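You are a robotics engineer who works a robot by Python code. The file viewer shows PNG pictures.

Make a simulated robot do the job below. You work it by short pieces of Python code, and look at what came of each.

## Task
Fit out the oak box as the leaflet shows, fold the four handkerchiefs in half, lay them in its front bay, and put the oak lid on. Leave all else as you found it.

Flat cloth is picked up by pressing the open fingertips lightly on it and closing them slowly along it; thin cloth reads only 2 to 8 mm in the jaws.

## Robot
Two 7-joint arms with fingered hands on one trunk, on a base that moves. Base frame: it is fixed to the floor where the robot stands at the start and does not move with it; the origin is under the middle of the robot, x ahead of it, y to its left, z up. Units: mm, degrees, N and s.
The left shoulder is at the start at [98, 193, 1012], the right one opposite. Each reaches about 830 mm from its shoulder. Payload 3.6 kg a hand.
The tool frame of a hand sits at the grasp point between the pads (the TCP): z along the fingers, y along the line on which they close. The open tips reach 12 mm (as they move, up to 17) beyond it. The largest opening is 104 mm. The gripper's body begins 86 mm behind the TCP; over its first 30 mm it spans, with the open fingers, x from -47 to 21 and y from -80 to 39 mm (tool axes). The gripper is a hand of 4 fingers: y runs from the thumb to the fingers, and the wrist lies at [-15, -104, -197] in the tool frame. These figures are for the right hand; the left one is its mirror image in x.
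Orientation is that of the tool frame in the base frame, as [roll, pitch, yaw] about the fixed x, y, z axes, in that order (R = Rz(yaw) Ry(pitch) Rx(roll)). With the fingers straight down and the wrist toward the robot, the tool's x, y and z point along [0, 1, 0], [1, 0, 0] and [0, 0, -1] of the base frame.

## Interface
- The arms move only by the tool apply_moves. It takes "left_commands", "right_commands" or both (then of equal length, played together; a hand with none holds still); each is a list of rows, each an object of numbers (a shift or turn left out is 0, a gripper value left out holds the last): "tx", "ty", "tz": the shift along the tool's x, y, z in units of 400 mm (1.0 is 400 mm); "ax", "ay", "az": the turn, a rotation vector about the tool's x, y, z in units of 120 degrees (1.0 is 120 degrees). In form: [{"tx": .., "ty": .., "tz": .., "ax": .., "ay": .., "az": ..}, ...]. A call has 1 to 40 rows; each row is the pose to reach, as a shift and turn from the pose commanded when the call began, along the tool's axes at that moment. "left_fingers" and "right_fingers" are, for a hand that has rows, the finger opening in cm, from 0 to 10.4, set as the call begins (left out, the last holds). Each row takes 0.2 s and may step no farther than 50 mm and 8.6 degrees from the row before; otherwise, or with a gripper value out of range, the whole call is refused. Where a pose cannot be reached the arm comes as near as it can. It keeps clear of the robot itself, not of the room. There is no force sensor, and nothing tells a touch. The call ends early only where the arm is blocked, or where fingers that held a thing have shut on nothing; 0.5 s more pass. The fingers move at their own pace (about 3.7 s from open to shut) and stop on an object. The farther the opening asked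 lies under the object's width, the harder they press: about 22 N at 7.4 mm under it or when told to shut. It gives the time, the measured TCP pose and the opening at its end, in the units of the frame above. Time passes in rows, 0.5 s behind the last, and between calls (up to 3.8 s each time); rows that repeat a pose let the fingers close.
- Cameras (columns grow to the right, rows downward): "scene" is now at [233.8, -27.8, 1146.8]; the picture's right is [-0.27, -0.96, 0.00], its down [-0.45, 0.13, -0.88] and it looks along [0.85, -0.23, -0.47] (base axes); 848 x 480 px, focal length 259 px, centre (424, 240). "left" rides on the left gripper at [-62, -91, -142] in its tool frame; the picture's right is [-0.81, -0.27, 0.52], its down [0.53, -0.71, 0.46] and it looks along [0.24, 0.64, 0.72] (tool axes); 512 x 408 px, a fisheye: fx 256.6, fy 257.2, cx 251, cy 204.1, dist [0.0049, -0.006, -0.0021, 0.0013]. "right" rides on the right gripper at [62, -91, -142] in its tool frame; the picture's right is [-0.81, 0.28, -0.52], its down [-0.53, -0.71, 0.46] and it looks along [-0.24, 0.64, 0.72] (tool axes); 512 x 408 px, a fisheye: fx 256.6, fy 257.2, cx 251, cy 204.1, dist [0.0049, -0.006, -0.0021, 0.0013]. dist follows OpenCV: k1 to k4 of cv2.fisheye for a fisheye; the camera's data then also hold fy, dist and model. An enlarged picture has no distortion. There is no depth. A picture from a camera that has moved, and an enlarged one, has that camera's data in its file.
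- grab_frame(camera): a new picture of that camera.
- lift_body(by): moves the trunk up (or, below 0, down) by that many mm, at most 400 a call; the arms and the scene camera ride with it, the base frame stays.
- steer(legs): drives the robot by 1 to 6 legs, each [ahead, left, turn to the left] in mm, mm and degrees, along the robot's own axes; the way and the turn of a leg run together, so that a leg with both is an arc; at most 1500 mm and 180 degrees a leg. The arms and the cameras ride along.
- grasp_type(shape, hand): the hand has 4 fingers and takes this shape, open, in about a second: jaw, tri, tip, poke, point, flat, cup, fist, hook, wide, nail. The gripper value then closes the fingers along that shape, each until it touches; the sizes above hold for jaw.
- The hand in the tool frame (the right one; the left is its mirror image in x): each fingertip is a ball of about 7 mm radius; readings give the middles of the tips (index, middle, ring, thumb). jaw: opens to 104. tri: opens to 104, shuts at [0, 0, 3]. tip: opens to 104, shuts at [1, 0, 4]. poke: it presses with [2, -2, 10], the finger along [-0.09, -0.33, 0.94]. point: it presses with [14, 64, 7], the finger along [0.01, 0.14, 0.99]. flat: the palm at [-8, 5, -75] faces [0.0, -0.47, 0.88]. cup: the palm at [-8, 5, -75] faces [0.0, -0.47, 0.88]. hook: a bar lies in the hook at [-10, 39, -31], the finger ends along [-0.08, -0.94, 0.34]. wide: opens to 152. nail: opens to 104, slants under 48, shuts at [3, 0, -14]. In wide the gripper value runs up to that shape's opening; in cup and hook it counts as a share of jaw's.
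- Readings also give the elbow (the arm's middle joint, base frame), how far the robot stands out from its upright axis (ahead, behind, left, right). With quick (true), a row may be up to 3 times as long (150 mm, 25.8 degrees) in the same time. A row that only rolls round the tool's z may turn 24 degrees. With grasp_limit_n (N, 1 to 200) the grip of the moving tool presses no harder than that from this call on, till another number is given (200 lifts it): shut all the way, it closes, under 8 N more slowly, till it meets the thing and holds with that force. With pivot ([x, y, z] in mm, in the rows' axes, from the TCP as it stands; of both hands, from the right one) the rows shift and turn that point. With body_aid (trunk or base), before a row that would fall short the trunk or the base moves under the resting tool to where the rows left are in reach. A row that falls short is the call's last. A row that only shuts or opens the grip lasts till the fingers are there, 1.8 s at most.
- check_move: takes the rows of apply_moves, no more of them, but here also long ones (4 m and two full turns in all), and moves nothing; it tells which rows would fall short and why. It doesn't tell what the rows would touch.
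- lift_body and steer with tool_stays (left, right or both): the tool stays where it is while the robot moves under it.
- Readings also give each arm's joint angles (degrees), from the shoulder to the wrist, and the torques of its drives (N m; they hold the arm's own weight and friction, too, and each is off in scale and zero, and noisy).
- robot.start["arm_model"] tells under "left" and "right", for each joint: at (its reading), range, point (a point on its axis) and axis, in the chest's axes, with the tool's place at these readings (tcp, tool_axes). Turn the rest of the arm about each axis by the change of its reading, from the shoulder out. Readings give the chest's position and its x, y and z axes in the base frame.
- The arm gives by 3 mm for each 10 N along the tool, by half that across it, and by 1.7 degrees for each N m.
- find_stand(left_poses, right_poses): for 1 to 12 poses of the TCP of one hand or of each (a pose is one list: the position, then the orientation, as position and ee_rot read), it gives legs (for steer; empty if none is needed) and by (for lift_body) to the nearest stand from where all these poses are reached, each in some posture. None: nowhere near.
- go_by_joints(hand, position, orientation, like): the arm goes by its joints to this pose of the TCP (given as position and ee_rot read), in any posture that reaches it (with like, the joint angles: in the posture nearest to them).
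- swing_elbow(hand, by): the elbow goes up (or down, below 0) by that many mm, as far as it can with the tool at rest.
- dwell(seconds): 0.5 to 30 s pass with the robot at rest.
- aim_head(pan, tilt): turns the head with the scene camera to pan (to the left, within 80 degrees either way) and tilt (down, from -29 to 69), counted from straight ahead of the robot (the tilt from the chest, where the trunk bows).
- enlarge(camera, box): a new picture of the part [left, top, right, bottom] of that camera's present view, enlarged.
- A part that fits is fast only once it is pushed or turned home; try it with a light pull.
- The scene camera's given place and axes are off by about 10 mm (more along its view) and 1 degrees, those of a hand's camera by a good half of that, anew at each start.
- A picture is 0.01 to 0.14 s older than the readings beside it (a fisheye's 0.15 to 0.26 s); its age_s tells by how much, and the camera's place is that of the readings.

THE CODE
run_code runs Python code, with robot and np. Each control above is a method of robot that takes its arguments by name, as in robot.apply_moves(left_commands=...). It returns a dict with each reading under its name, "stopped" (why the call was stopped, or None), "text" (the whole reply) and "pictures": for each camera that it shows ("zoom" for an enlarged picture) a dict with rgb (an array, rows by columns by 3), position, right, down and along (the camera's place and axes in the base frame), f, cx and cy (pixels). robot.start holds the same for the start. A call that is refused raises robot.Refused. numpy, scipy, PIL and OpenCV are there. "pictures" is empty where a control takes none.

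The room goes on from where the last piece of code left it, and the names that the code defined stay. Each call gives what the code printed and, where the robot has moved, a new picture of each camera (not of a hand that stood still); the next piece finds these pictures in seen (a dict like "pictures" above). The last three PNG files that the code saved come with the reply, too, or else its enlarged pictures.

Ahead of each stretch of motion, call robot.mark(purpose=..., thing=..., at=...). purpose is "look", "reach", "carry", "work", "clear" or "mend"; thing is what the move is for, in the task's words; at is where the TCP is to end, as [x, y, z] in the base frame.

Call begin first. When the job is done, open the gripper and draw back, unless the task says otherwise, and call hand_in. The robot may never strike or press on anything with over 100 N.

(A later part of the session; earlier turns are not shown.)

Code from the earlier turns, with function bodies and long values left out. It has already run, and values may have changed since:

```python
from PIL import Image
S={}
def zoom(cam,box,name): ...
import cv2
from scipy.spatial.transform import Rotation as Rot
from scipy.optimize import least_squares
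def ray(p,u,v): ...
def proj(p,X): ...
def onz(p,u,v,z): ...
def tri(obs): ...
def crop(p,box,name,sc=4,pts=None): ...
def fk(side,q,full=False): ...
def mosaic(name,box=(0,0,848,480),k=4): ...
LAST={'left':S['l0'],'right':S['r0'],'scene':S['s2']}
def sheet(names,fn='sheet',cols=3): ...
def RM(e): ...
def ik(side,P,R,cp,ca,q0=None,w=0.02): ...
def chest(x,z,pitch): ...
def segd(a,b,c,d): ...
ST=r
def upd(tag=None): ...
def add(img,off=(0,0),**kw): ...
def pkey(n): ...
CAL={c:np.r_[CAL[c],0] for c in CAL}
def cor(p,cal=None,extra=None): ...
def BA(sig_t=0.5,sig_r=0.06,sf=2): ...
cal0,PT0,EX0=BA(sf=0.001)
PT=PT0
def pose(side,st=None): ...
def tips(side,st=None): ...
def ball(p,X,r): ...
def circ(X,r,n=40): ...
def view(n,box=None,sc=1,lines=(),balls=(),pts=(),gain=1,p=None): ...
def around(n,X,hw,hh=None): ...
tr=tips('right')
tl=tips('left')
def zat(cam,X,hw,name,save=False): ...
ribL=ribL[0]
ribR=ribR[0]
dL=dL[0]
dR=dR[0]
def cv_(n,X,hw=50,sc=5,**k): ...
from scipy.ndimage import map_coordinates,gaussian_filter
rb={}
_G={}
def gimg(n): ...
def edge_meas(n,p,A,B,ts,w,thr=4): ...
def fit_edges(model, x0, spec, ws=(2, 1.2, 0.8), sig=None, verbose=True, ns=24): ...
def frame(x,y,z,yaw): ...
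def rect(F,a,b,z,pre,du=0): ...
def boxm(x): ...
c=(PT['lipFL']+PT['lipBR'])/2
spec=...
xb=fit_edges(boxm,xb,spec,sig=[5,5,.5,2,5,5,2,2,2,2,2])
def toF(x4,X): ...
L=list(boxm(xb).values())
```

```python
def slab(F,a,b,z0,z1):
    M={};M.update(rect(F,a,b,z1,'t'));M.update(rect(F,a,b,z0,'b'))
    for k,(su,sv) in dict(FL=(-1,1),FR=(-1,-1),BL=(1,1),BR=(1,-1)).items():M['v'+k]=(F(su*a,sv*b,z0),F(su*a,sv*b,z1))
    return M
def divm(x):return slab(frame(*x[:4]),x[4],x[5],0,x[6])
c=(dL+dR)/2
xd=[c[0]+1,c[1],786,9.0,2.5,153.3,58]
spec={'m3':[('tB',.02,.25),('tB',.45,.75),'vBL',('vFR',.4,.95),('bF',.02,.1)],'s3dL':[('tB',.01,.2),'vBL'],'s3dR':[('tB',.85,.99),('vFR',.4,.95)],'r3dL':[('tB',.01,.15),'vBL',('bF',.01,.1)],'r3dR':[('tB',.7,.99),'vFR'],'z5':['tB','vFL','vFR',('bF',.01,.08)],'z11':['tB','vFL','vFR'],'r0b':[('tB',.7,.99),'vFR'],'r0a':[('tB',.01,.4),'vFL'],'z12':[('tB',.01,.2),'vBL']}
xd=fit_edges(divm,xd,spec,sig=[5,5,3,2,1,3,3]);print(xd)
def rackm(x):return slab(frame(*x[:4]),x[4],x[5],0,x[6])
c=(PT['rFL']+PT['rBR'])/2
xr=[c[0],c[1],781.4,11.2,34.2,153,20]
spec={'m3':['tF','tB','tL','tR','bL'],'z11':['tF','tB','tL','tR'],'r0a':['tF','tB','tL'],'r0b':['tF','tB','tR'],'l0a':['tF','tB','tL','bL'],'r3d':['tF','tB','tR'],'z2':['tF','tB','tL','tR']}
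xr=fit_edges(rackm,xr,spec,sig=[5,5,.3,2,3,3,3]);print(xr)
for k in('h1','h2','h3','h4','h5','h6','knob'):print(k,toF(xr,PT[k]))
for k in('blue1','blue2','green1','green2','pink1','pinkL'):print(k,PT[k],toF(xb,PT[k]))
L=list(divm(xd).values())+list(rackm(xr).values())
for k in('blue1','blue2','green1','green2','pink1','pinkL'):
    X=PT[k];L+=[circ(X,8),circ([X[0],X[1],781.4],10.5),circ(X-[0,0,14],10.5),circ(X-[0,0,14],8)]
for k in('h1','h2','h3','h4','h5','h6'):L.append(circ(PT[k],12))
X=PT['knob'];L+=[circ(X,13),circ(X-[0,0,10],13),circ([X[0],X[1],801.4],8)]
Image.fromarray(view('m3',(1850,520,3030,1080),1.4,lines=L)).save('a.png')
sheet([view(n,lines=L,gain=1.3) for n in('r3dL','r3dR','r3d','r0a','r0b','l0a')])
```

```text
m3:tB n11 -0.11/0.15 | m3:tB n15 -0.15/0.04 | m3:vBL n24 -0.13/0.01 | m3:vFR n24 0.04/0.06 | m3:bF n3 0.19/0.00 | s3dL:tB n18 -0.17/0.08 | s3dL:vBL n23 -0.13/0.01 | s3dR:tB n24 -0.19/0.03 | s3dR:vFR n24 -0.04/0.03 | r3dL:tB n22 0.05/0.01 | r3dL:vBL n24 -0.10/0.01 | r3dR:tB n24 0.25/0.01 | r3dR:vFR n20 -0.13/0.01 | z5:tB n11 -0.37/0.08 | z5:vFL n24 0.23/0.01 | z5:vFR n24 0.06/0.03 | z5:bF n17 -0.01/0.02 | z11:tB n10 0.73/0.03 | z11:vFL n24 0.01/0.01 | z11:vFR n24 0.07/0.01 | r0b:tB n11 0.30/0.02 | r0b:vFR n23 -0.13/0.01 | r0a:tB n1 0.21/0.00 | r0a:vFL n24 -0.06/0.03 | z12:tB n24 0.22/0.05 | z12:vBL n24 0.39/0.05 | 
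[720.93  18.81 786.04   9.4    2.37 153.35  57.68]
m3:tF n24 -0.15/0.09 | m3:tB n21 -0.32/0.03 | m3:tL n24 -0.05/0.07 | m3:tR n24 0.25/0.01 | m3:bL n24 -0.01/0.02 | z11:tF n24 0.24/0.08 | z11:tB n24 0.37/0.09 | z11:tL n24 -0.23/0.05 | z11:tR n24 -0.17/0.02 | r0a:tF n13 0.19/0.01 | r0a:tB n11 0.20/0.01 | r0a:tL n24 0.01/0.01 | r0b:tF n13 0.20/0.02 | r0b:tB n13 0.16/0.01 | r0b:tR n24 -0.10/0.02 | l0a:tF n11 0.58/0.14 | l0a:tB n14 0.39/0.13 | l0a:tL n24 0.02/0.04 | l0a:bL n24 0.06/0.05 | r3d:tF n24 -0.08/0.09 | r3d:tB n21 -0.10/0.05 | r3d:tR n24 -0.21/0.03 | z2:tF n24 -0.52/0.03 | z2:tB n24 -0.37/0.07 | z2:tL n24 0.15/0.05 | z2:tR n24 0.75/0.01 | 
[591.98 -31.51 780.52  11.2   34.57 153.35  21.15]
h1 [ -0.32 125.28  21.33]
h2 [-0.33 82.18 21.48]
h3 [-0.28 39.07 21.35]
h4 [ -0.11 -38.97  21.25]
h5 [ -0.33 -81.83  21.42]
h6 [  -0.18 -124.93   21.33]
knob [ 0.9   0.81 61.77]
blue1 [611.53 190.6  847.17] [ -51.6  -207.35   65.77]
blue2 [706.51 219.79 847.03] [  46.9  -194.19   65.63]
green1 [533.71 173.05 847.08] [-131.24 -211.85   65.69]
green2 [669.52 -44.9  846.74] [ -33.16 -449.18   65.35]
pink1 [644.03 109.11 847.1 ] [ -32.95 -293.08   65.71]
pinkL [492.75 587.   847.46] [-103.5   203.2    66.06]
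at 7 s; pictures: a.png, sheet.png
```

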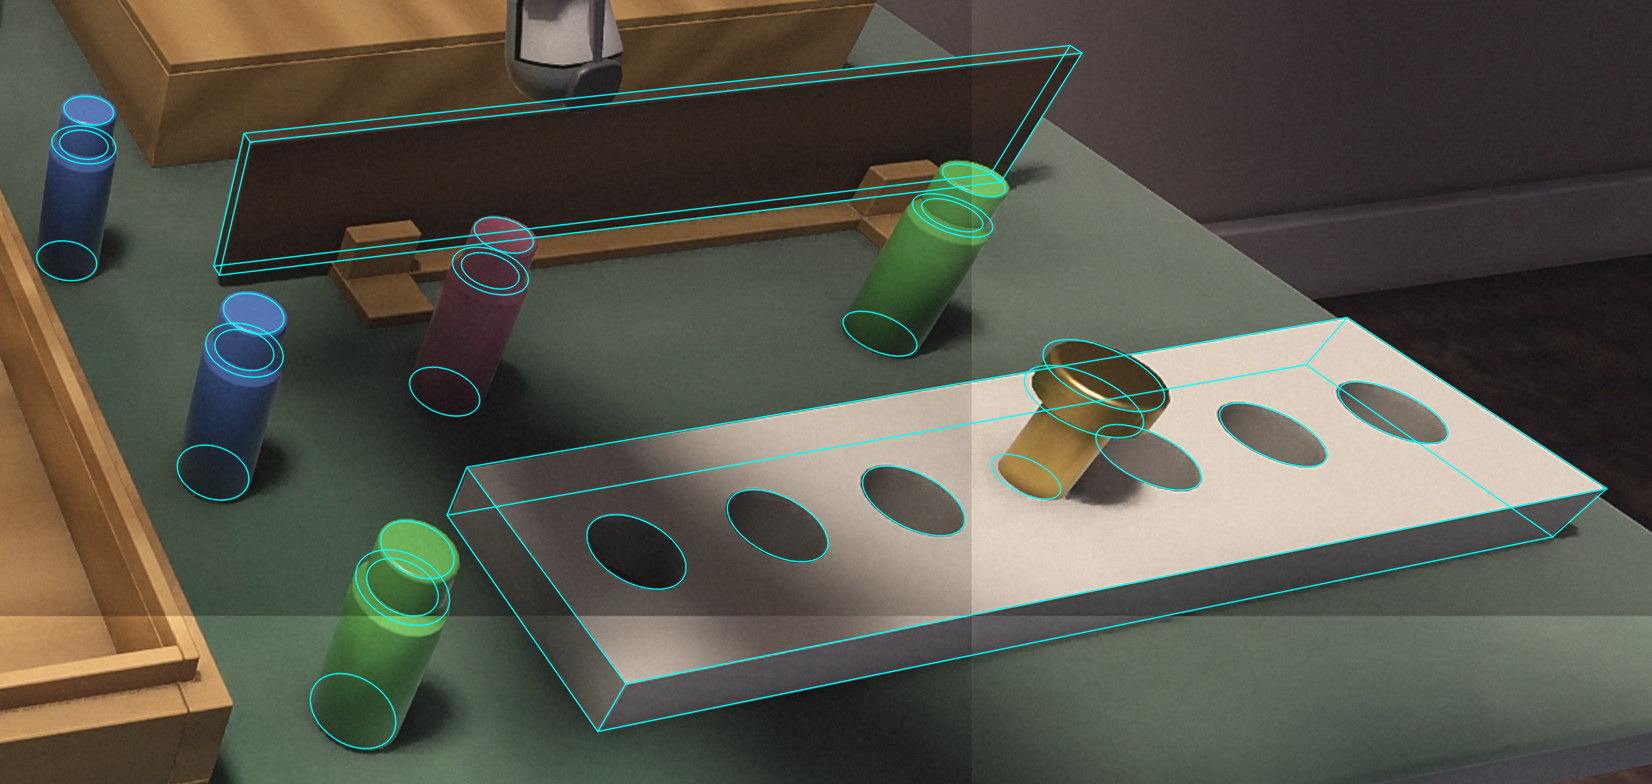

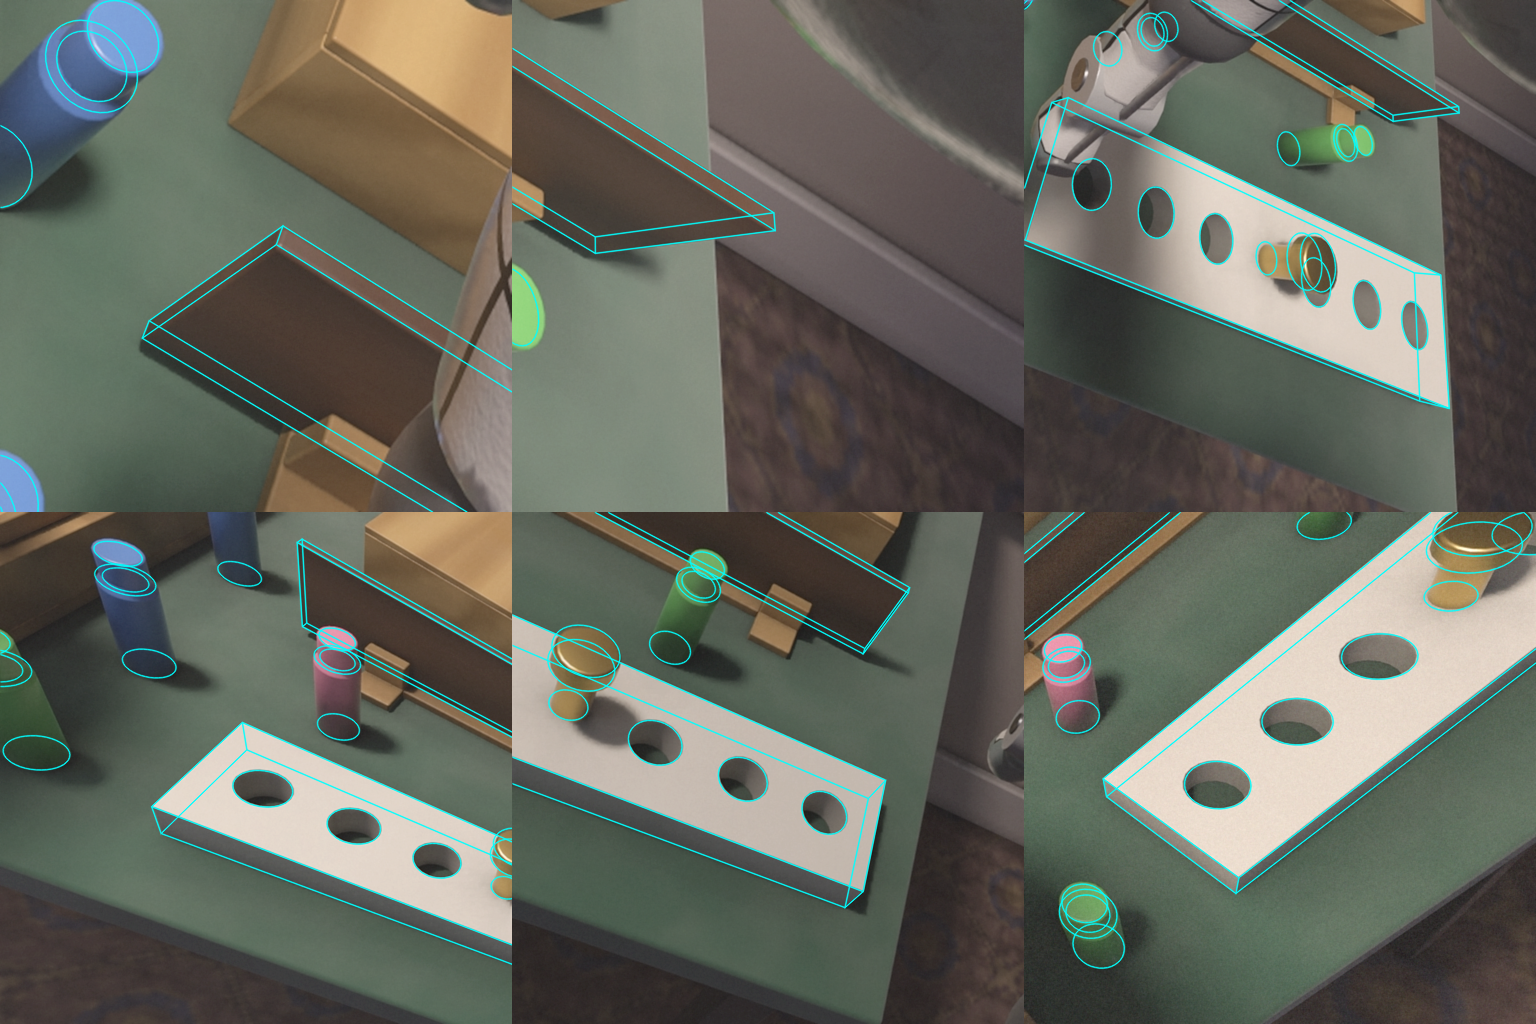

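```python
from scipy.spatial.transform import Slerp
CMD={s:pose(s) for s in('left','right')}
def RD(yaw,pitch=0,roll=0):
    # fingers down; yaw = heading of tool y; pitch>0 swings the fingers forward (tool y up); roll about tool y
    return RM([180,0,90+yaw])@Rot.from_euler('x',-pitch,degrees=True).as_matrix()@Rot.from_euler('y',roll,degrees=True).as_matrix()
def dense(start,wps,blend=40):
    P=[np.array(start[0],float)]+[np.array(w[0],float) for w in wps];R=[start[1]]
    for w in wps:R.append(w[1] if len(w)>1 and w[1] is not None else R[-1])
    Rr=Rot.from_matrix(np.array(R));n=len(P)-1
    Ls=[max(np.linalg.norm(P[i+1]-P[i]),np.degrees((Rr[i+1]*Rr[i].inv()).magnitude())*5.6,1e-3) for i in range(n)]
    s=np.r_[0,np.cumsum(Ls)];t=np.linspace(0,s[-1],600)
    lin=lambda t:np.stack([np.interp(t,s,np.array(P)[:,k]) for k in range(3)],1)
    X=lin(t)
    for i in range(1,n):
        b=wps[i-1][2] if len(wps[i-1])>2 else blend
        b=min(b,Ls[i-1]/2,Ls[i]/2)
        if b<=0:continue
        m=(t>s[i]-b)&(t<s[i]+b);u=((t[m]-s[i]+b)/(2*b))[:,None];A,B=lin([s[i]-b,s[i]+b])
        X[m]=(1-u)**2*A+2*u*(1-u)*P[i]+u**2*B
    return t,X,Slerp(s,Rr)
def timing(L,vmax,v0,v1,acc):
    # arc lengths of the rows; speeds in mm a row
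    s=np.linspace(0,L,400);v=np.minimum(vmax,np.minimum(np.sqrt(v0**2+2*acc*s),np.sqrt(v1**2+2*acc*0.7*(L-s))))
    T=np.r_[0,np.cumsum(np.diff(s)/(0.5*(v[1:]+v[:-1])))];return s/L,T
def plan(left=None,right=None,vmax=44,v0=6,v1=4,acc=14,blend=40):
    D={s:dense(CMD[s],w,blend) for s,w in(('left',left),('right',right)) if w}
    L=max(d[0][-1] for d in D.values());fr,T=timing(L,vmax,v0,v1,acc);N=max(1,int(np.ceil(T[-1])))
    u=np.interp(np.arange(1,N+1)*T[-1]/N,T,fr);out={}
    for s,(t,X,sl) in D.items():
        tt=np.clip(u*t[-1],0,t[-1]*(1-1e-12));out[s]=list(zip(np.stack([np.interp(tt,t,X[:,k]) for k in range(3)],1),sl(tt).as_matrix()))
    return out
def rows(side,poses):
    P0,R0=CMD[side];o=[]
    for P,R in poses:
        t=R0.T@(P-P0)/400;a=np.degrees(Rot.from_matrix(R0.T@R).as_rotvec())/120
        o.append(dict(zip(('tx','ty','tz','ax','ay','az'),map(float,np.r_[t,a]))))
    return o
def rep(r,sides=('left','right')):
    for s in sides:
        P,R=pose(s,r);print(s,'t',r['t'],'pos',P,'err',P-CMD[s][0],'rot',r[s+'_ee_rot'],'w',r[s+'_width'],'q',r[s+'_joint angles'])
    if r['stopped']:print('STOPPED',r['stopped'])
def run(pl,lf=None,rf=None,hold=0,quiet=False,**kw):
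    global ST
    a={}
    for s,ps in pl.items():
        a[s+'_commands']=rows(s,list(ps)+[ps[-1]]*hold)
    if lf is not None:a['left_fingers']=lf/10
    if rf is not None:a['right_fingers']=rf/10
    r=robot.apply_moves(**a,**kw);ST=r
    for s,ps in pl.items():CMD[s]=ps[-1]
    for k,v in r['pictures'].items():
        if k in LAST:LAST[k]=v;v['cam']=k
    if not quiet or r['stopped']:rep(r,pl.keys())
    if r['stopped']:
        print(r['text'])
        for s in pl:CMD[s]=pose(s)
        raise RuntimeError('stopped')
    return r
def grip(lf=None,rf=None,n=1,**kw):
    return run({s:[CMD[s]]*n for s,w in(('left',lf),('right',rf)) if w is not None},lf,rf,**kw)
def chk(pl):
    r=robot.check_move(**{s+'_commands':rows(s,ps) for s,ps in pl.items()});print(len(list(pl.values())[0]),'rows:',r['text'][:700])
def margins(pl):
    cp=np.array(ST['chest position']);ca=np.array(ST['chest axes'])
    for s,ps in pl.items():
        q=ST[s+'_joint angles'];o=[]
        for P,R in ps:
            q,ep,er,mg=ik(s,P,R,cp,ca,q);o.append(round(mg) if ep<1 else -round(ep))
        print(s,o,q.round())
print(RD(0),RD(0,20))
FD=frame(*xd[:4]);g=FD(0,3,0);g[2]=833.5
pl=plan(right=[(g+[0,0,75],RD(xd[3])),(g,None)]);chk(pl);margins(pl);print(g)
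```

```text
[[ 0.  1.  0.]
 [ 1. -0. -0.]
 [ 0.  0. -1.]] [[ 0.    0.94  0.34]
 [ 1.   -0.   -0.  ]
 [ 0.    0.34 -0.94]]
11 rows: every row is in reach
right fingertips at the last pose, as now bent (base frame): [[777.0, 37.0, 830.0], [780.0, 20.0, 829.0], [783.0, 4.0, 833.0], [662.0, 12.0, 832.0]]
right [17, 18, 20, 24, 29, 28, 22, 21, 22, 22, 23] [ 125.   76.  -84.  102. -108.   61. -149.]
[720.44  21.77 833.5 ]
at 7 s; pictures: scene
```

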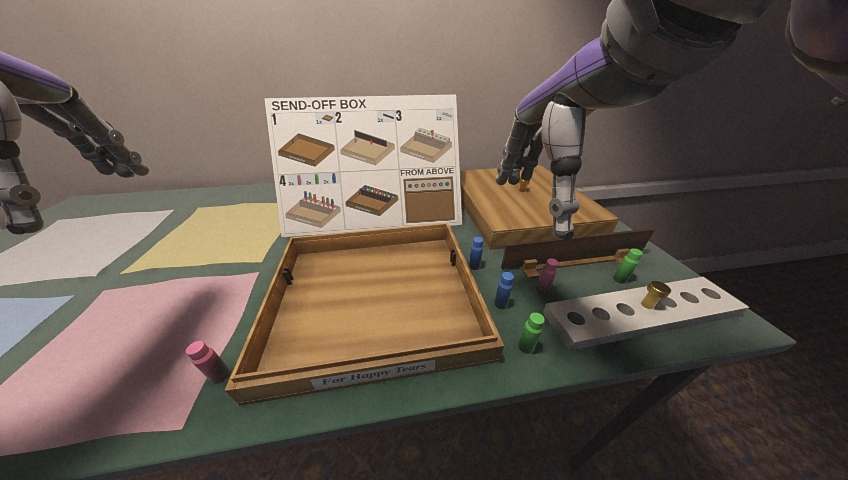

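```python
robot.mark(purpose="reach", thing="divider", at=g.tolist())
run(pl,rf=30)
print(ST['right_fingertips'])
S['s4']=LAST['scene'];S['r4']=LAST['right']
zat('scene',g,70,'s4a');zat('right',g,45,'r4a')
L=list(divm(xd).values());B=[(t,6.5) for t in tips('right')]
sheet([view('s4a',lines=L,balls=B,gain=1.3),view('r4a',lines=L,balls=B,gain=1.3)])
```

```text
right t 10.0 pos [720.3  21.6 832.9] err [-0.14 -0.17 -0.6 ] rot [-179.7, 0.0, 99.7] w 29.9 q [121.9, 76.2, -80.5, 102.1, -107.8, 61.8, -150.0]
[[6.1, 22.6, 4.5], [-11.0, 21.8, 4.1], [-26.6, 21.9, -0.2], [-0.2, -23.1, 3.6]]
at 10 s; pictures: scene, right, sheet.png
```

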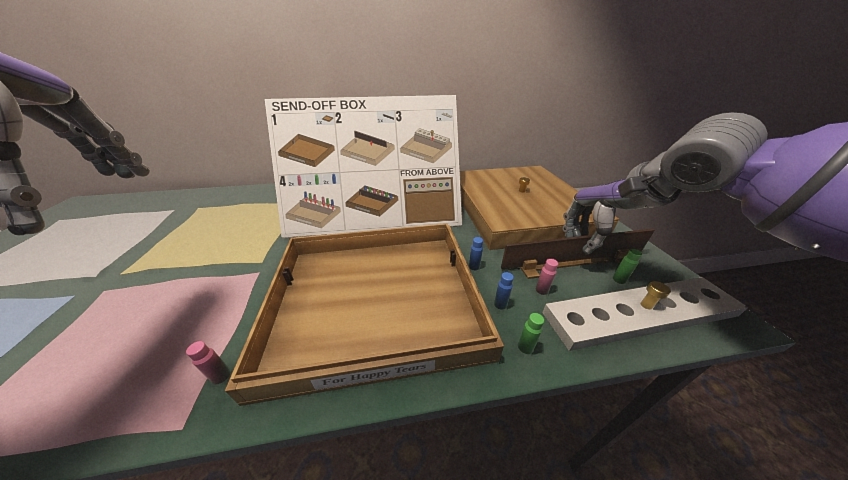

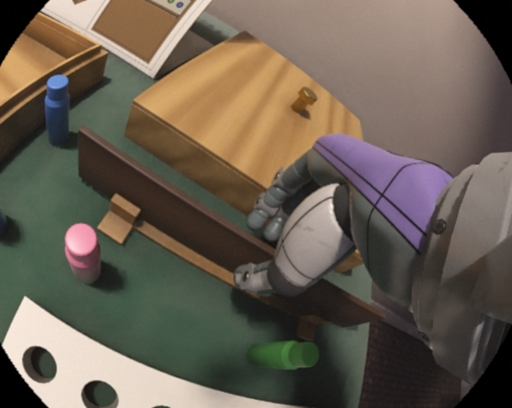

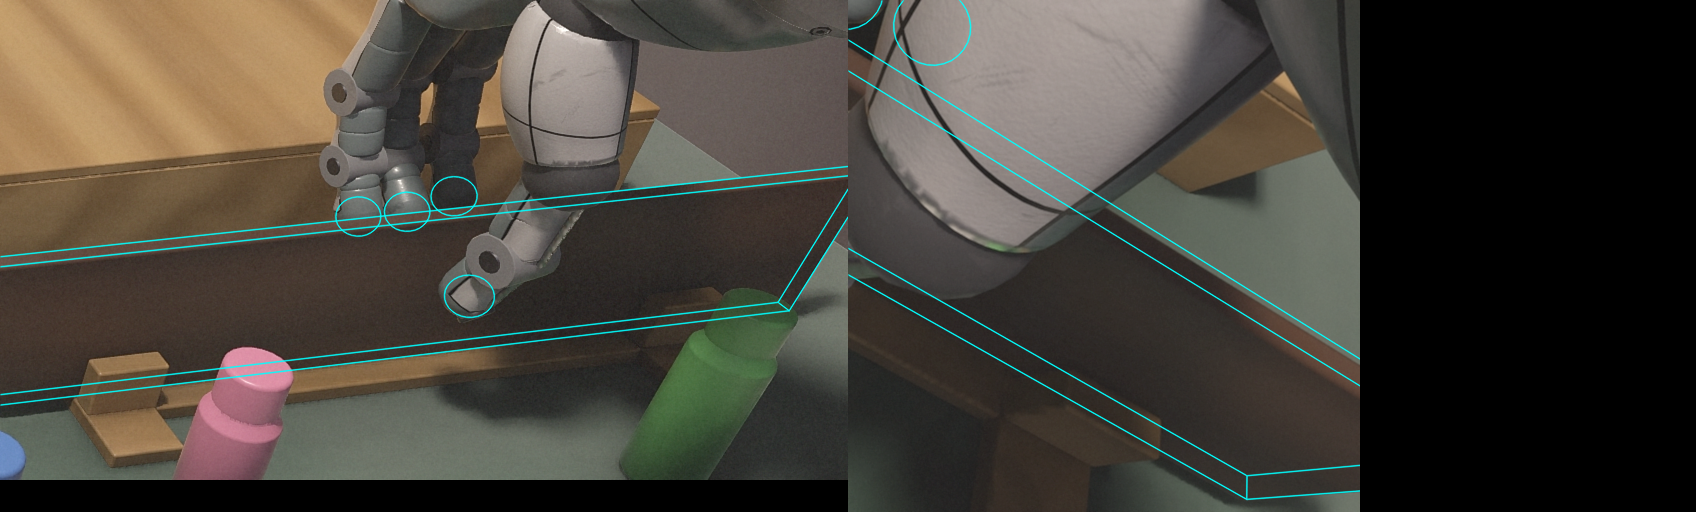

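```python
print(list(ST['pictures'].keys()))
FRESH={}
def fresh(cam,name=None):
    key=ST['t']
    if FRESH.get(cam)!=key:
        p=robot.grab_frame(camera=cam)['pictures'][cam];p['cam']=cam;LAST[cam]=p;FRESH[cam]=key
    if name:S[name]=LAST[cam]
    return LAST[cam]
_zat=zat
def zat(cam,X,hw,name,save=False):
    fresh(cam);return _zat(cam,X,hw,name,save)
robot.mark(purpose="reach", thing="divider", at=g.tolist())
grip(rf=0,grasp_limit_n=20)
print(ST['right_fingertips'])
zat('scene',g,70,'s5a');zat('right',g,45,'r5a');zat('right',FD(0,140,35),40,'r5b');zat('right',FD(0,-140,35),35,'r5c')
B=[(t,6.5) for t in tips('right')]
sheet([view(n,lines=L,balls=B,gain=1.3) for n in('s5a','r5a','r5b','r5c')],cols=2)
```

```text
[]
right t 11.9 pos [720.3  21.6 833.2] err [-0.14 -0.17 -0.3 ] rot [-179.8, 0.0, 99.7] w 0.3 q [121.9, 76.2, -80.5, 102.1, -107.8, 61.8, -150.0]
[[5.6, 7.2, 4.4], [-11.0, 5.5, 3.5], [-26.9, 3.0, 1.3], [1.3, -8.7, 3.1]]
at 12 s; pictures: scene, right, sheet.png
```

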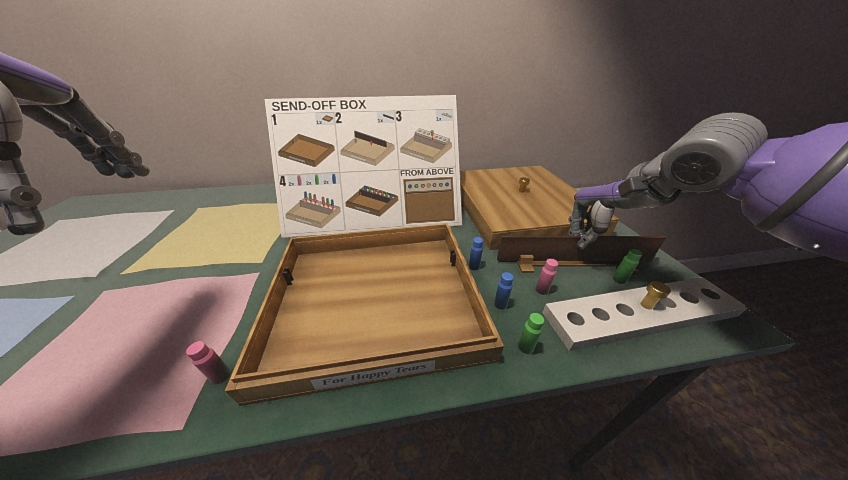

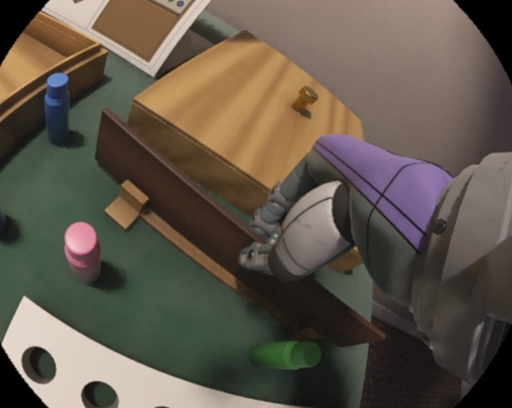

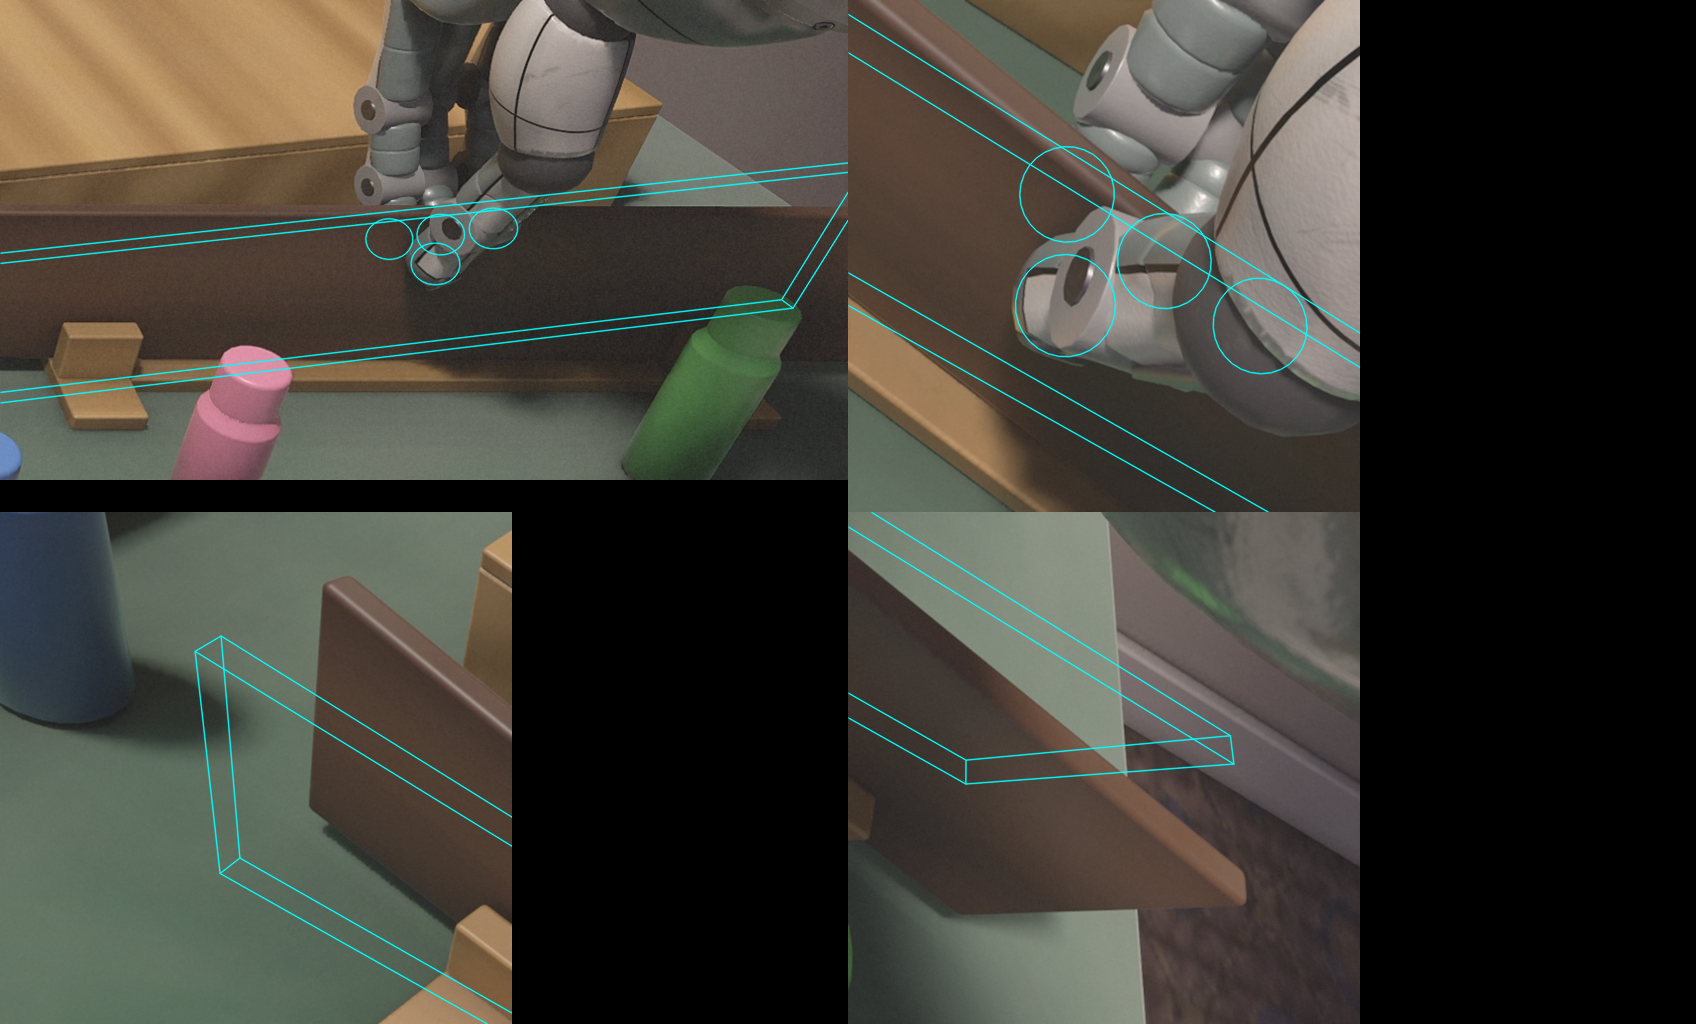

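```python
def frame6(x):
    R=Rot.from_euler('xyz',x[3:6],degrees=True).as_matrix();o=np.array(x[:3],float)
    return lambda *a:o+np.array(a if len(a)==3 else a[0],float)@R.T
def div6(x):return slab(frame6(x),2.4,153.35,-57.7,0)   # origin: middle of the top edge
zat('scene',FD(20,150,30),70,'s5L');zat('scene',FD(-20,-150,30),70,'s5R')
sheet([view(n,gain=1.5) for n in('s5L','s5R')],cols=2)
def fit_pts(model,x0,obs,sig=None):
    def f(x):
        return np.r_[np.concatenate([proj(cor(n),model(x,k))-np.array(uv) for n,k,uv in obs]),(x-x0)/(np.array(sig) if sig is not None else 30)]
    s=least_squares(f,np.array(x0,float));print('res',s.fun[:2*len(obs)].round(1));return s.x
dp=lambda x,k:frame6(x)(k)
x6=fit_pts(dp,np.array([720,19,843.7,0,0,2.]),[('r5b',(-2.4,153.35,0),(323,73)),('r5b',(2.4,153.35,0),(350,62)),('r5b',(-2.4,153.35,-57.7),(308,296)),('r5c',(-2.4,-153.35,0),(398,394)),('r5c',(-2.4,-153.35,-57.7),(112,402))]);print(x6)
L=list(div6(x6).values())
sheet([view(n,lines=L,gain=1.5) for n in('s5L','s5R','r5b','r5c')],cols=2)
```

```text
res [ 0.7 -1.2 -0.9  0.9  0.4  0.8  1.4 -0.  -1.9 -0.2]
[721.23  18.07 844.47   0.3    2.23   0.92]
at 12 s; pictures: sheet.png
```

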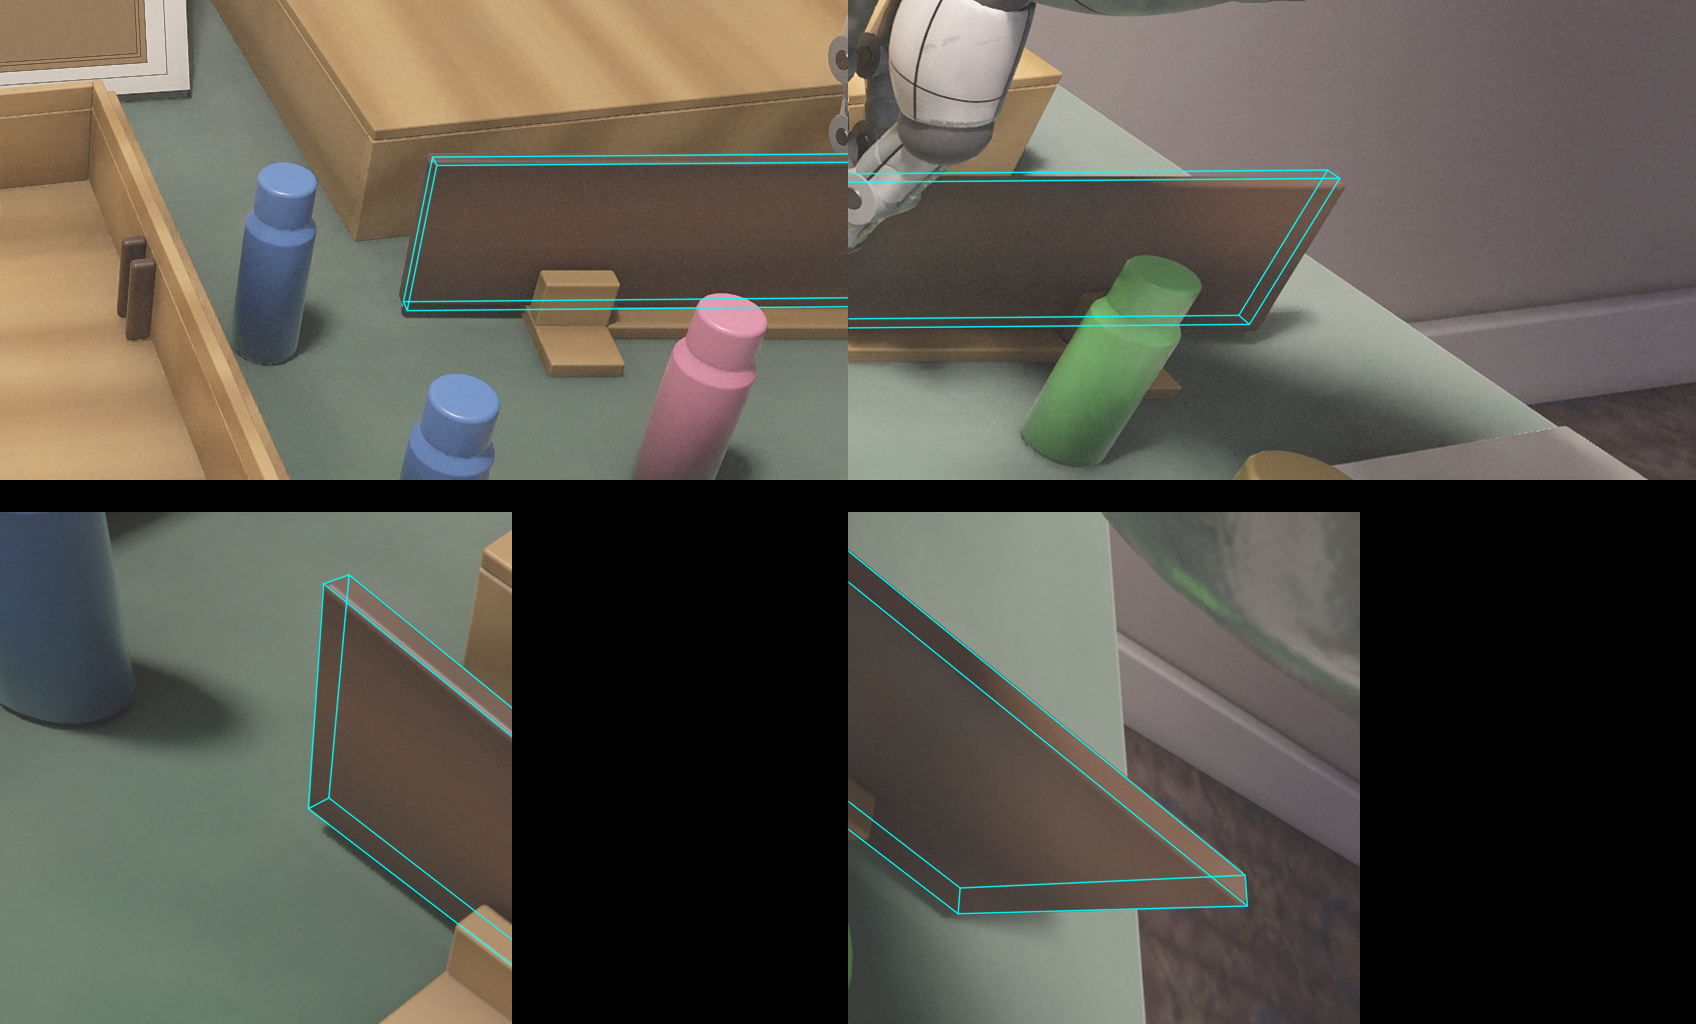

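```python
spec={'s5L':[('tB',.01,.5),'vBL',('bF',.01,.1)],'s5R':[('tB',.7,.99),('vFR',.05,.95)],'r5b':[('tB',.01,.2),'vFL',('bF',.01,.1)],'r5c':[('tB',.7,.99),'vFR']}
x6=fit_edges(div6,x6,spec,ws=(3,2,1.2,.8));print(x6)
robot.mark(purpose="carry", thing="divider", at=(g+[0,0,75]).tolist())
pl=plan(right=[(g+[0,0,25],RD(xd[3]+2)),(g+[0,0,75],RD(xd[3]+8.5))],vmax=25,v0=3,acc=6,v1=8)
run(pl);print(ST['right_fingertips'])
```

```text
s5L:tB n8 -0.77/0.08 | s5L:vBL n12 0.09/0.13 | s5L:bF n24 0.15/0.08 | s5R:tB n24 -0.36/0.26 | s5R:vFR n1 0.16/0.00 | r5b:tB n11 -0.16/0.01 | r5b:vFL n11 0.04/0.48 | r5b:bF n22 -0.03/0.04 | r5c:tB n22 0.41/0.08 | r5c:vFR n8 -0.64/0.31 | 
[724.12  19.82 841.08   0.18   6.06   0.73]
right t 13.7 pos [720.5  21.9 908.6] err [0.06 0.13 0.1 ] rot [179.9, -0.1, 107.9] w 0.3 q [131.3, 74.6, -77.9, 97.0, -96.4, 69.8, -164.4]
[[3.2, 6.9, 4.6], [-9.8, 4.8, 3.4], [-27.3, 2.0, 0.4], [0.0, -9.1, 1.6]]
at 14 s; pictures: scene, right
```

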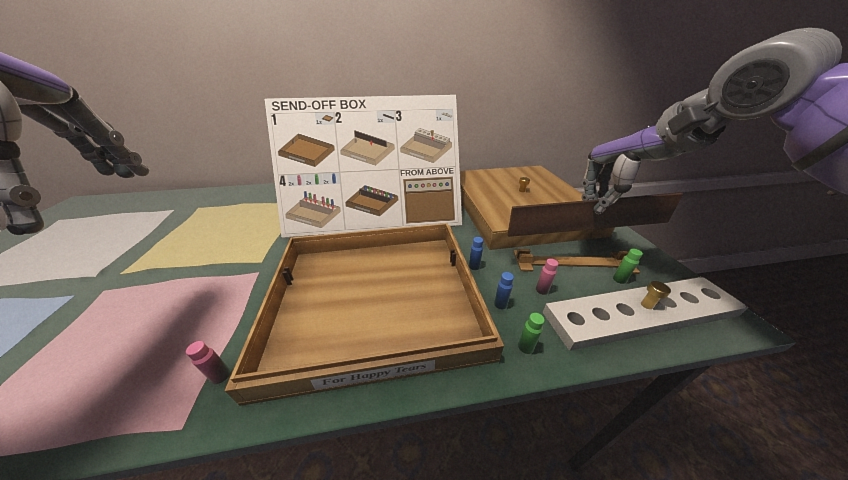

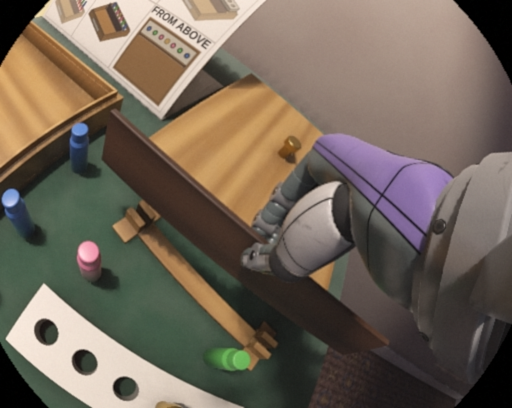

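```python
P,R=pose('right')
Fg=frame(P[0],P[1],P[2]+10,8)
zat('scene',Fg(0,130,-30),70,'s6L');zat('scene',Fg(0,-130,-30),70,'s6R');zat('right',Fg(0,145,-25),40,'r6b');zat('right',Fg(0,-145,-25),35,'r6c')
zat('scene',[710,10,800],85,'s6s');zat('right',[690,-40,800],45,'r6s');fresh('right','r6')
sheet([view(n,gain=1.5) for n in('s6L','s6R','r6b','r6c','s6s','r6s')],cols=2)
```

```text
at 14 s; pictures: sheet.png
```

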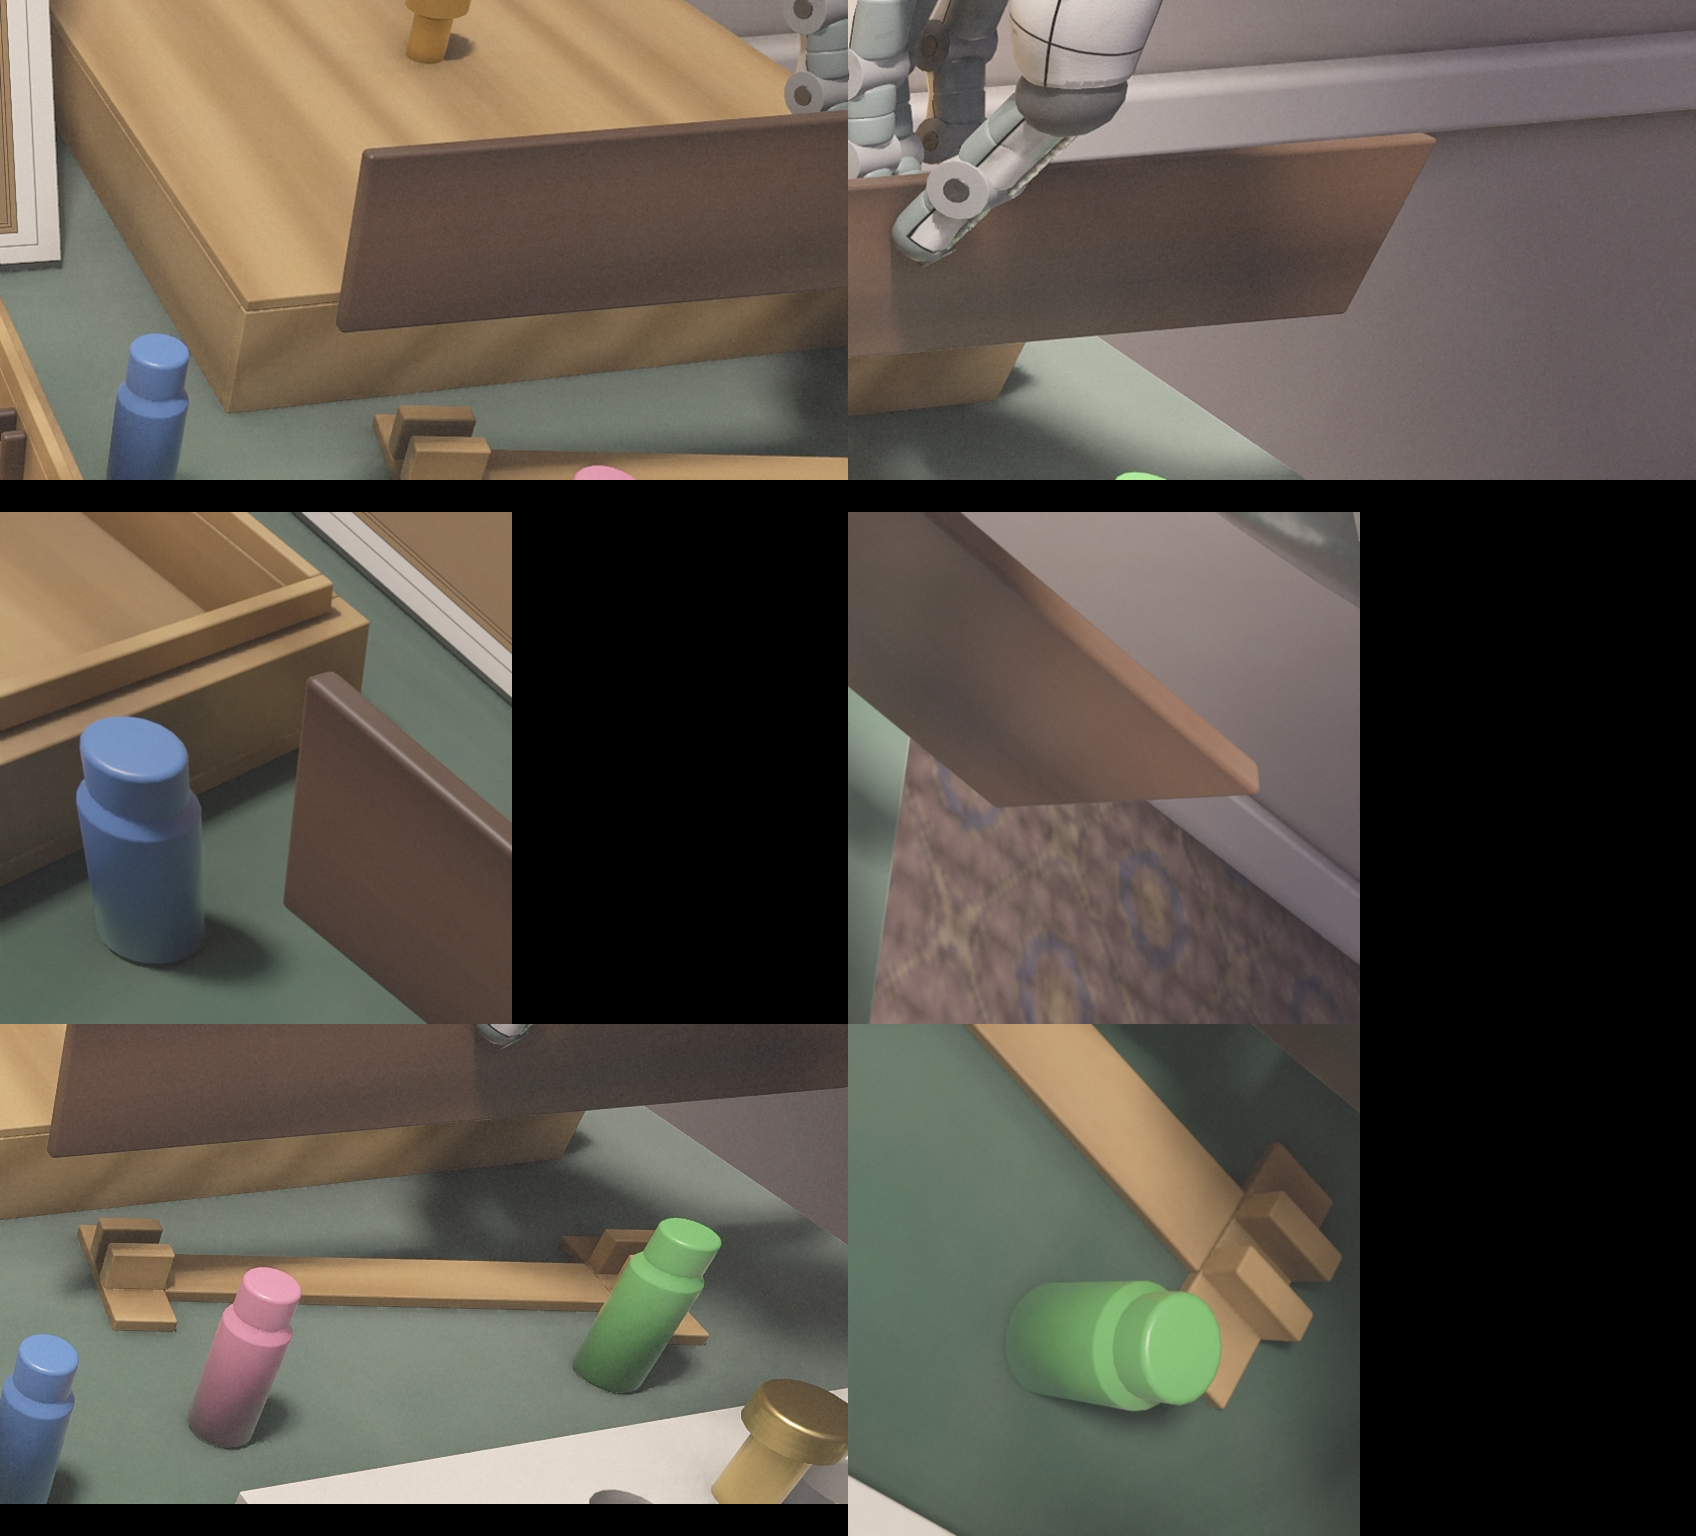

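```python
a=onz(cor('s6s'),113,302,785.4);b=onz(cor('s6s'),708,311,785.4);print(a,b,np.degrees(np.arctan2(b[0]-a[0],a[1]-b[1])))
print('was',onz(cor('m3'),1850+263,300+447,785.4),onz(cor('z5'),622,349,785.4))
print('green2',tri([(cor('s6s'),689,214),(cor('r6s'),333,323)]),PT['green2'])
x6=fit_pts(dp,np.array([720,19,919,0,0,8.]),[('r6b',(-2.4,153.35,0),(306,170)),('r6b',(2.4,153.35,0),(333,159)),('r6b',(-2.4,153.35,-57.7),(283,394)),('r6c',(-2.4,-153.35,0),(411,282)),('r6c',(-2.4,-153.35,-57.7),(150,295)),('s6L',(2.4,153.35,0),(362,149)),('s6L',(-2.4,153.35,-57.7),(341,332)),('s6R',(-2.4,-153.35,0),(588,140)),('s6R',(-2.4,-153.35,-57.7),(497,313))]);print(x6)
spec={'s6L':[('tB',.01,.4),'vBL',('bF',.01,.45)],'s6R':[('tB',.7,.99),('vFR',.05,.95),('bF',.55,.99)],'r6b':[('tB',.01,.2),'vFL',('bF',.01,.2)],'r6c':[('tB',.7,.99),'vFR',('bF',.7,.99)]}
x6=fit_edges(div6,x6,spec,ws=(1.5,1.2,.8));print(x6)
L=list(div6(x6).values())
sheet([view(n,lines=L,gain=1.5) for n in('s6L','s6R','r6b','r6c')],cols=2)
```

```text
[690.84 133.69 785.4 ] [685.05 -91.32 785.4 ] -1.4736807271673587
was [673.24 124.86 785.4 ] [708.39 -95.77 785.4 ]
green2 (array([670.32, -46.06, 844.9 ]), [0.0, 0.0]) [669.52 -44.9  846.74]
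res [ 1.3 -2.3 -1.   1.5  0.6  1.   1.5 -0.  -3.6 -0.1  0.8 -0.1 -0.1  1.4  1.4 -2.2 -1.3  0. ]
[722.83  18.17 919.33  -1.65   3.53   5.98]
s6L:tB n24 -0.22/0.02 | s6L:vBL n24 -0.00/0.01 | s6L:bF n24 0.01/0.01 | s6R:tB n24 -0.07/0.35 | s6R:vFR n24 -0.27/0.05 | s6R:bF n23 -0.13/0.02 | r6b:tB n13 0.37/0.03 | r6b:vFL n24 0.11/0.06 | r6b:bF n12 0.25/0.00 | r6c:tB n18 0.26/0.03 | r6c:vFR n22 0.13/0.01 | r6c:bF n10 0.28/0.01 | 
[722.72  18.11 919.42  -1.64   3.56   5.96]
at 14 s; pictures: sheet.png
```

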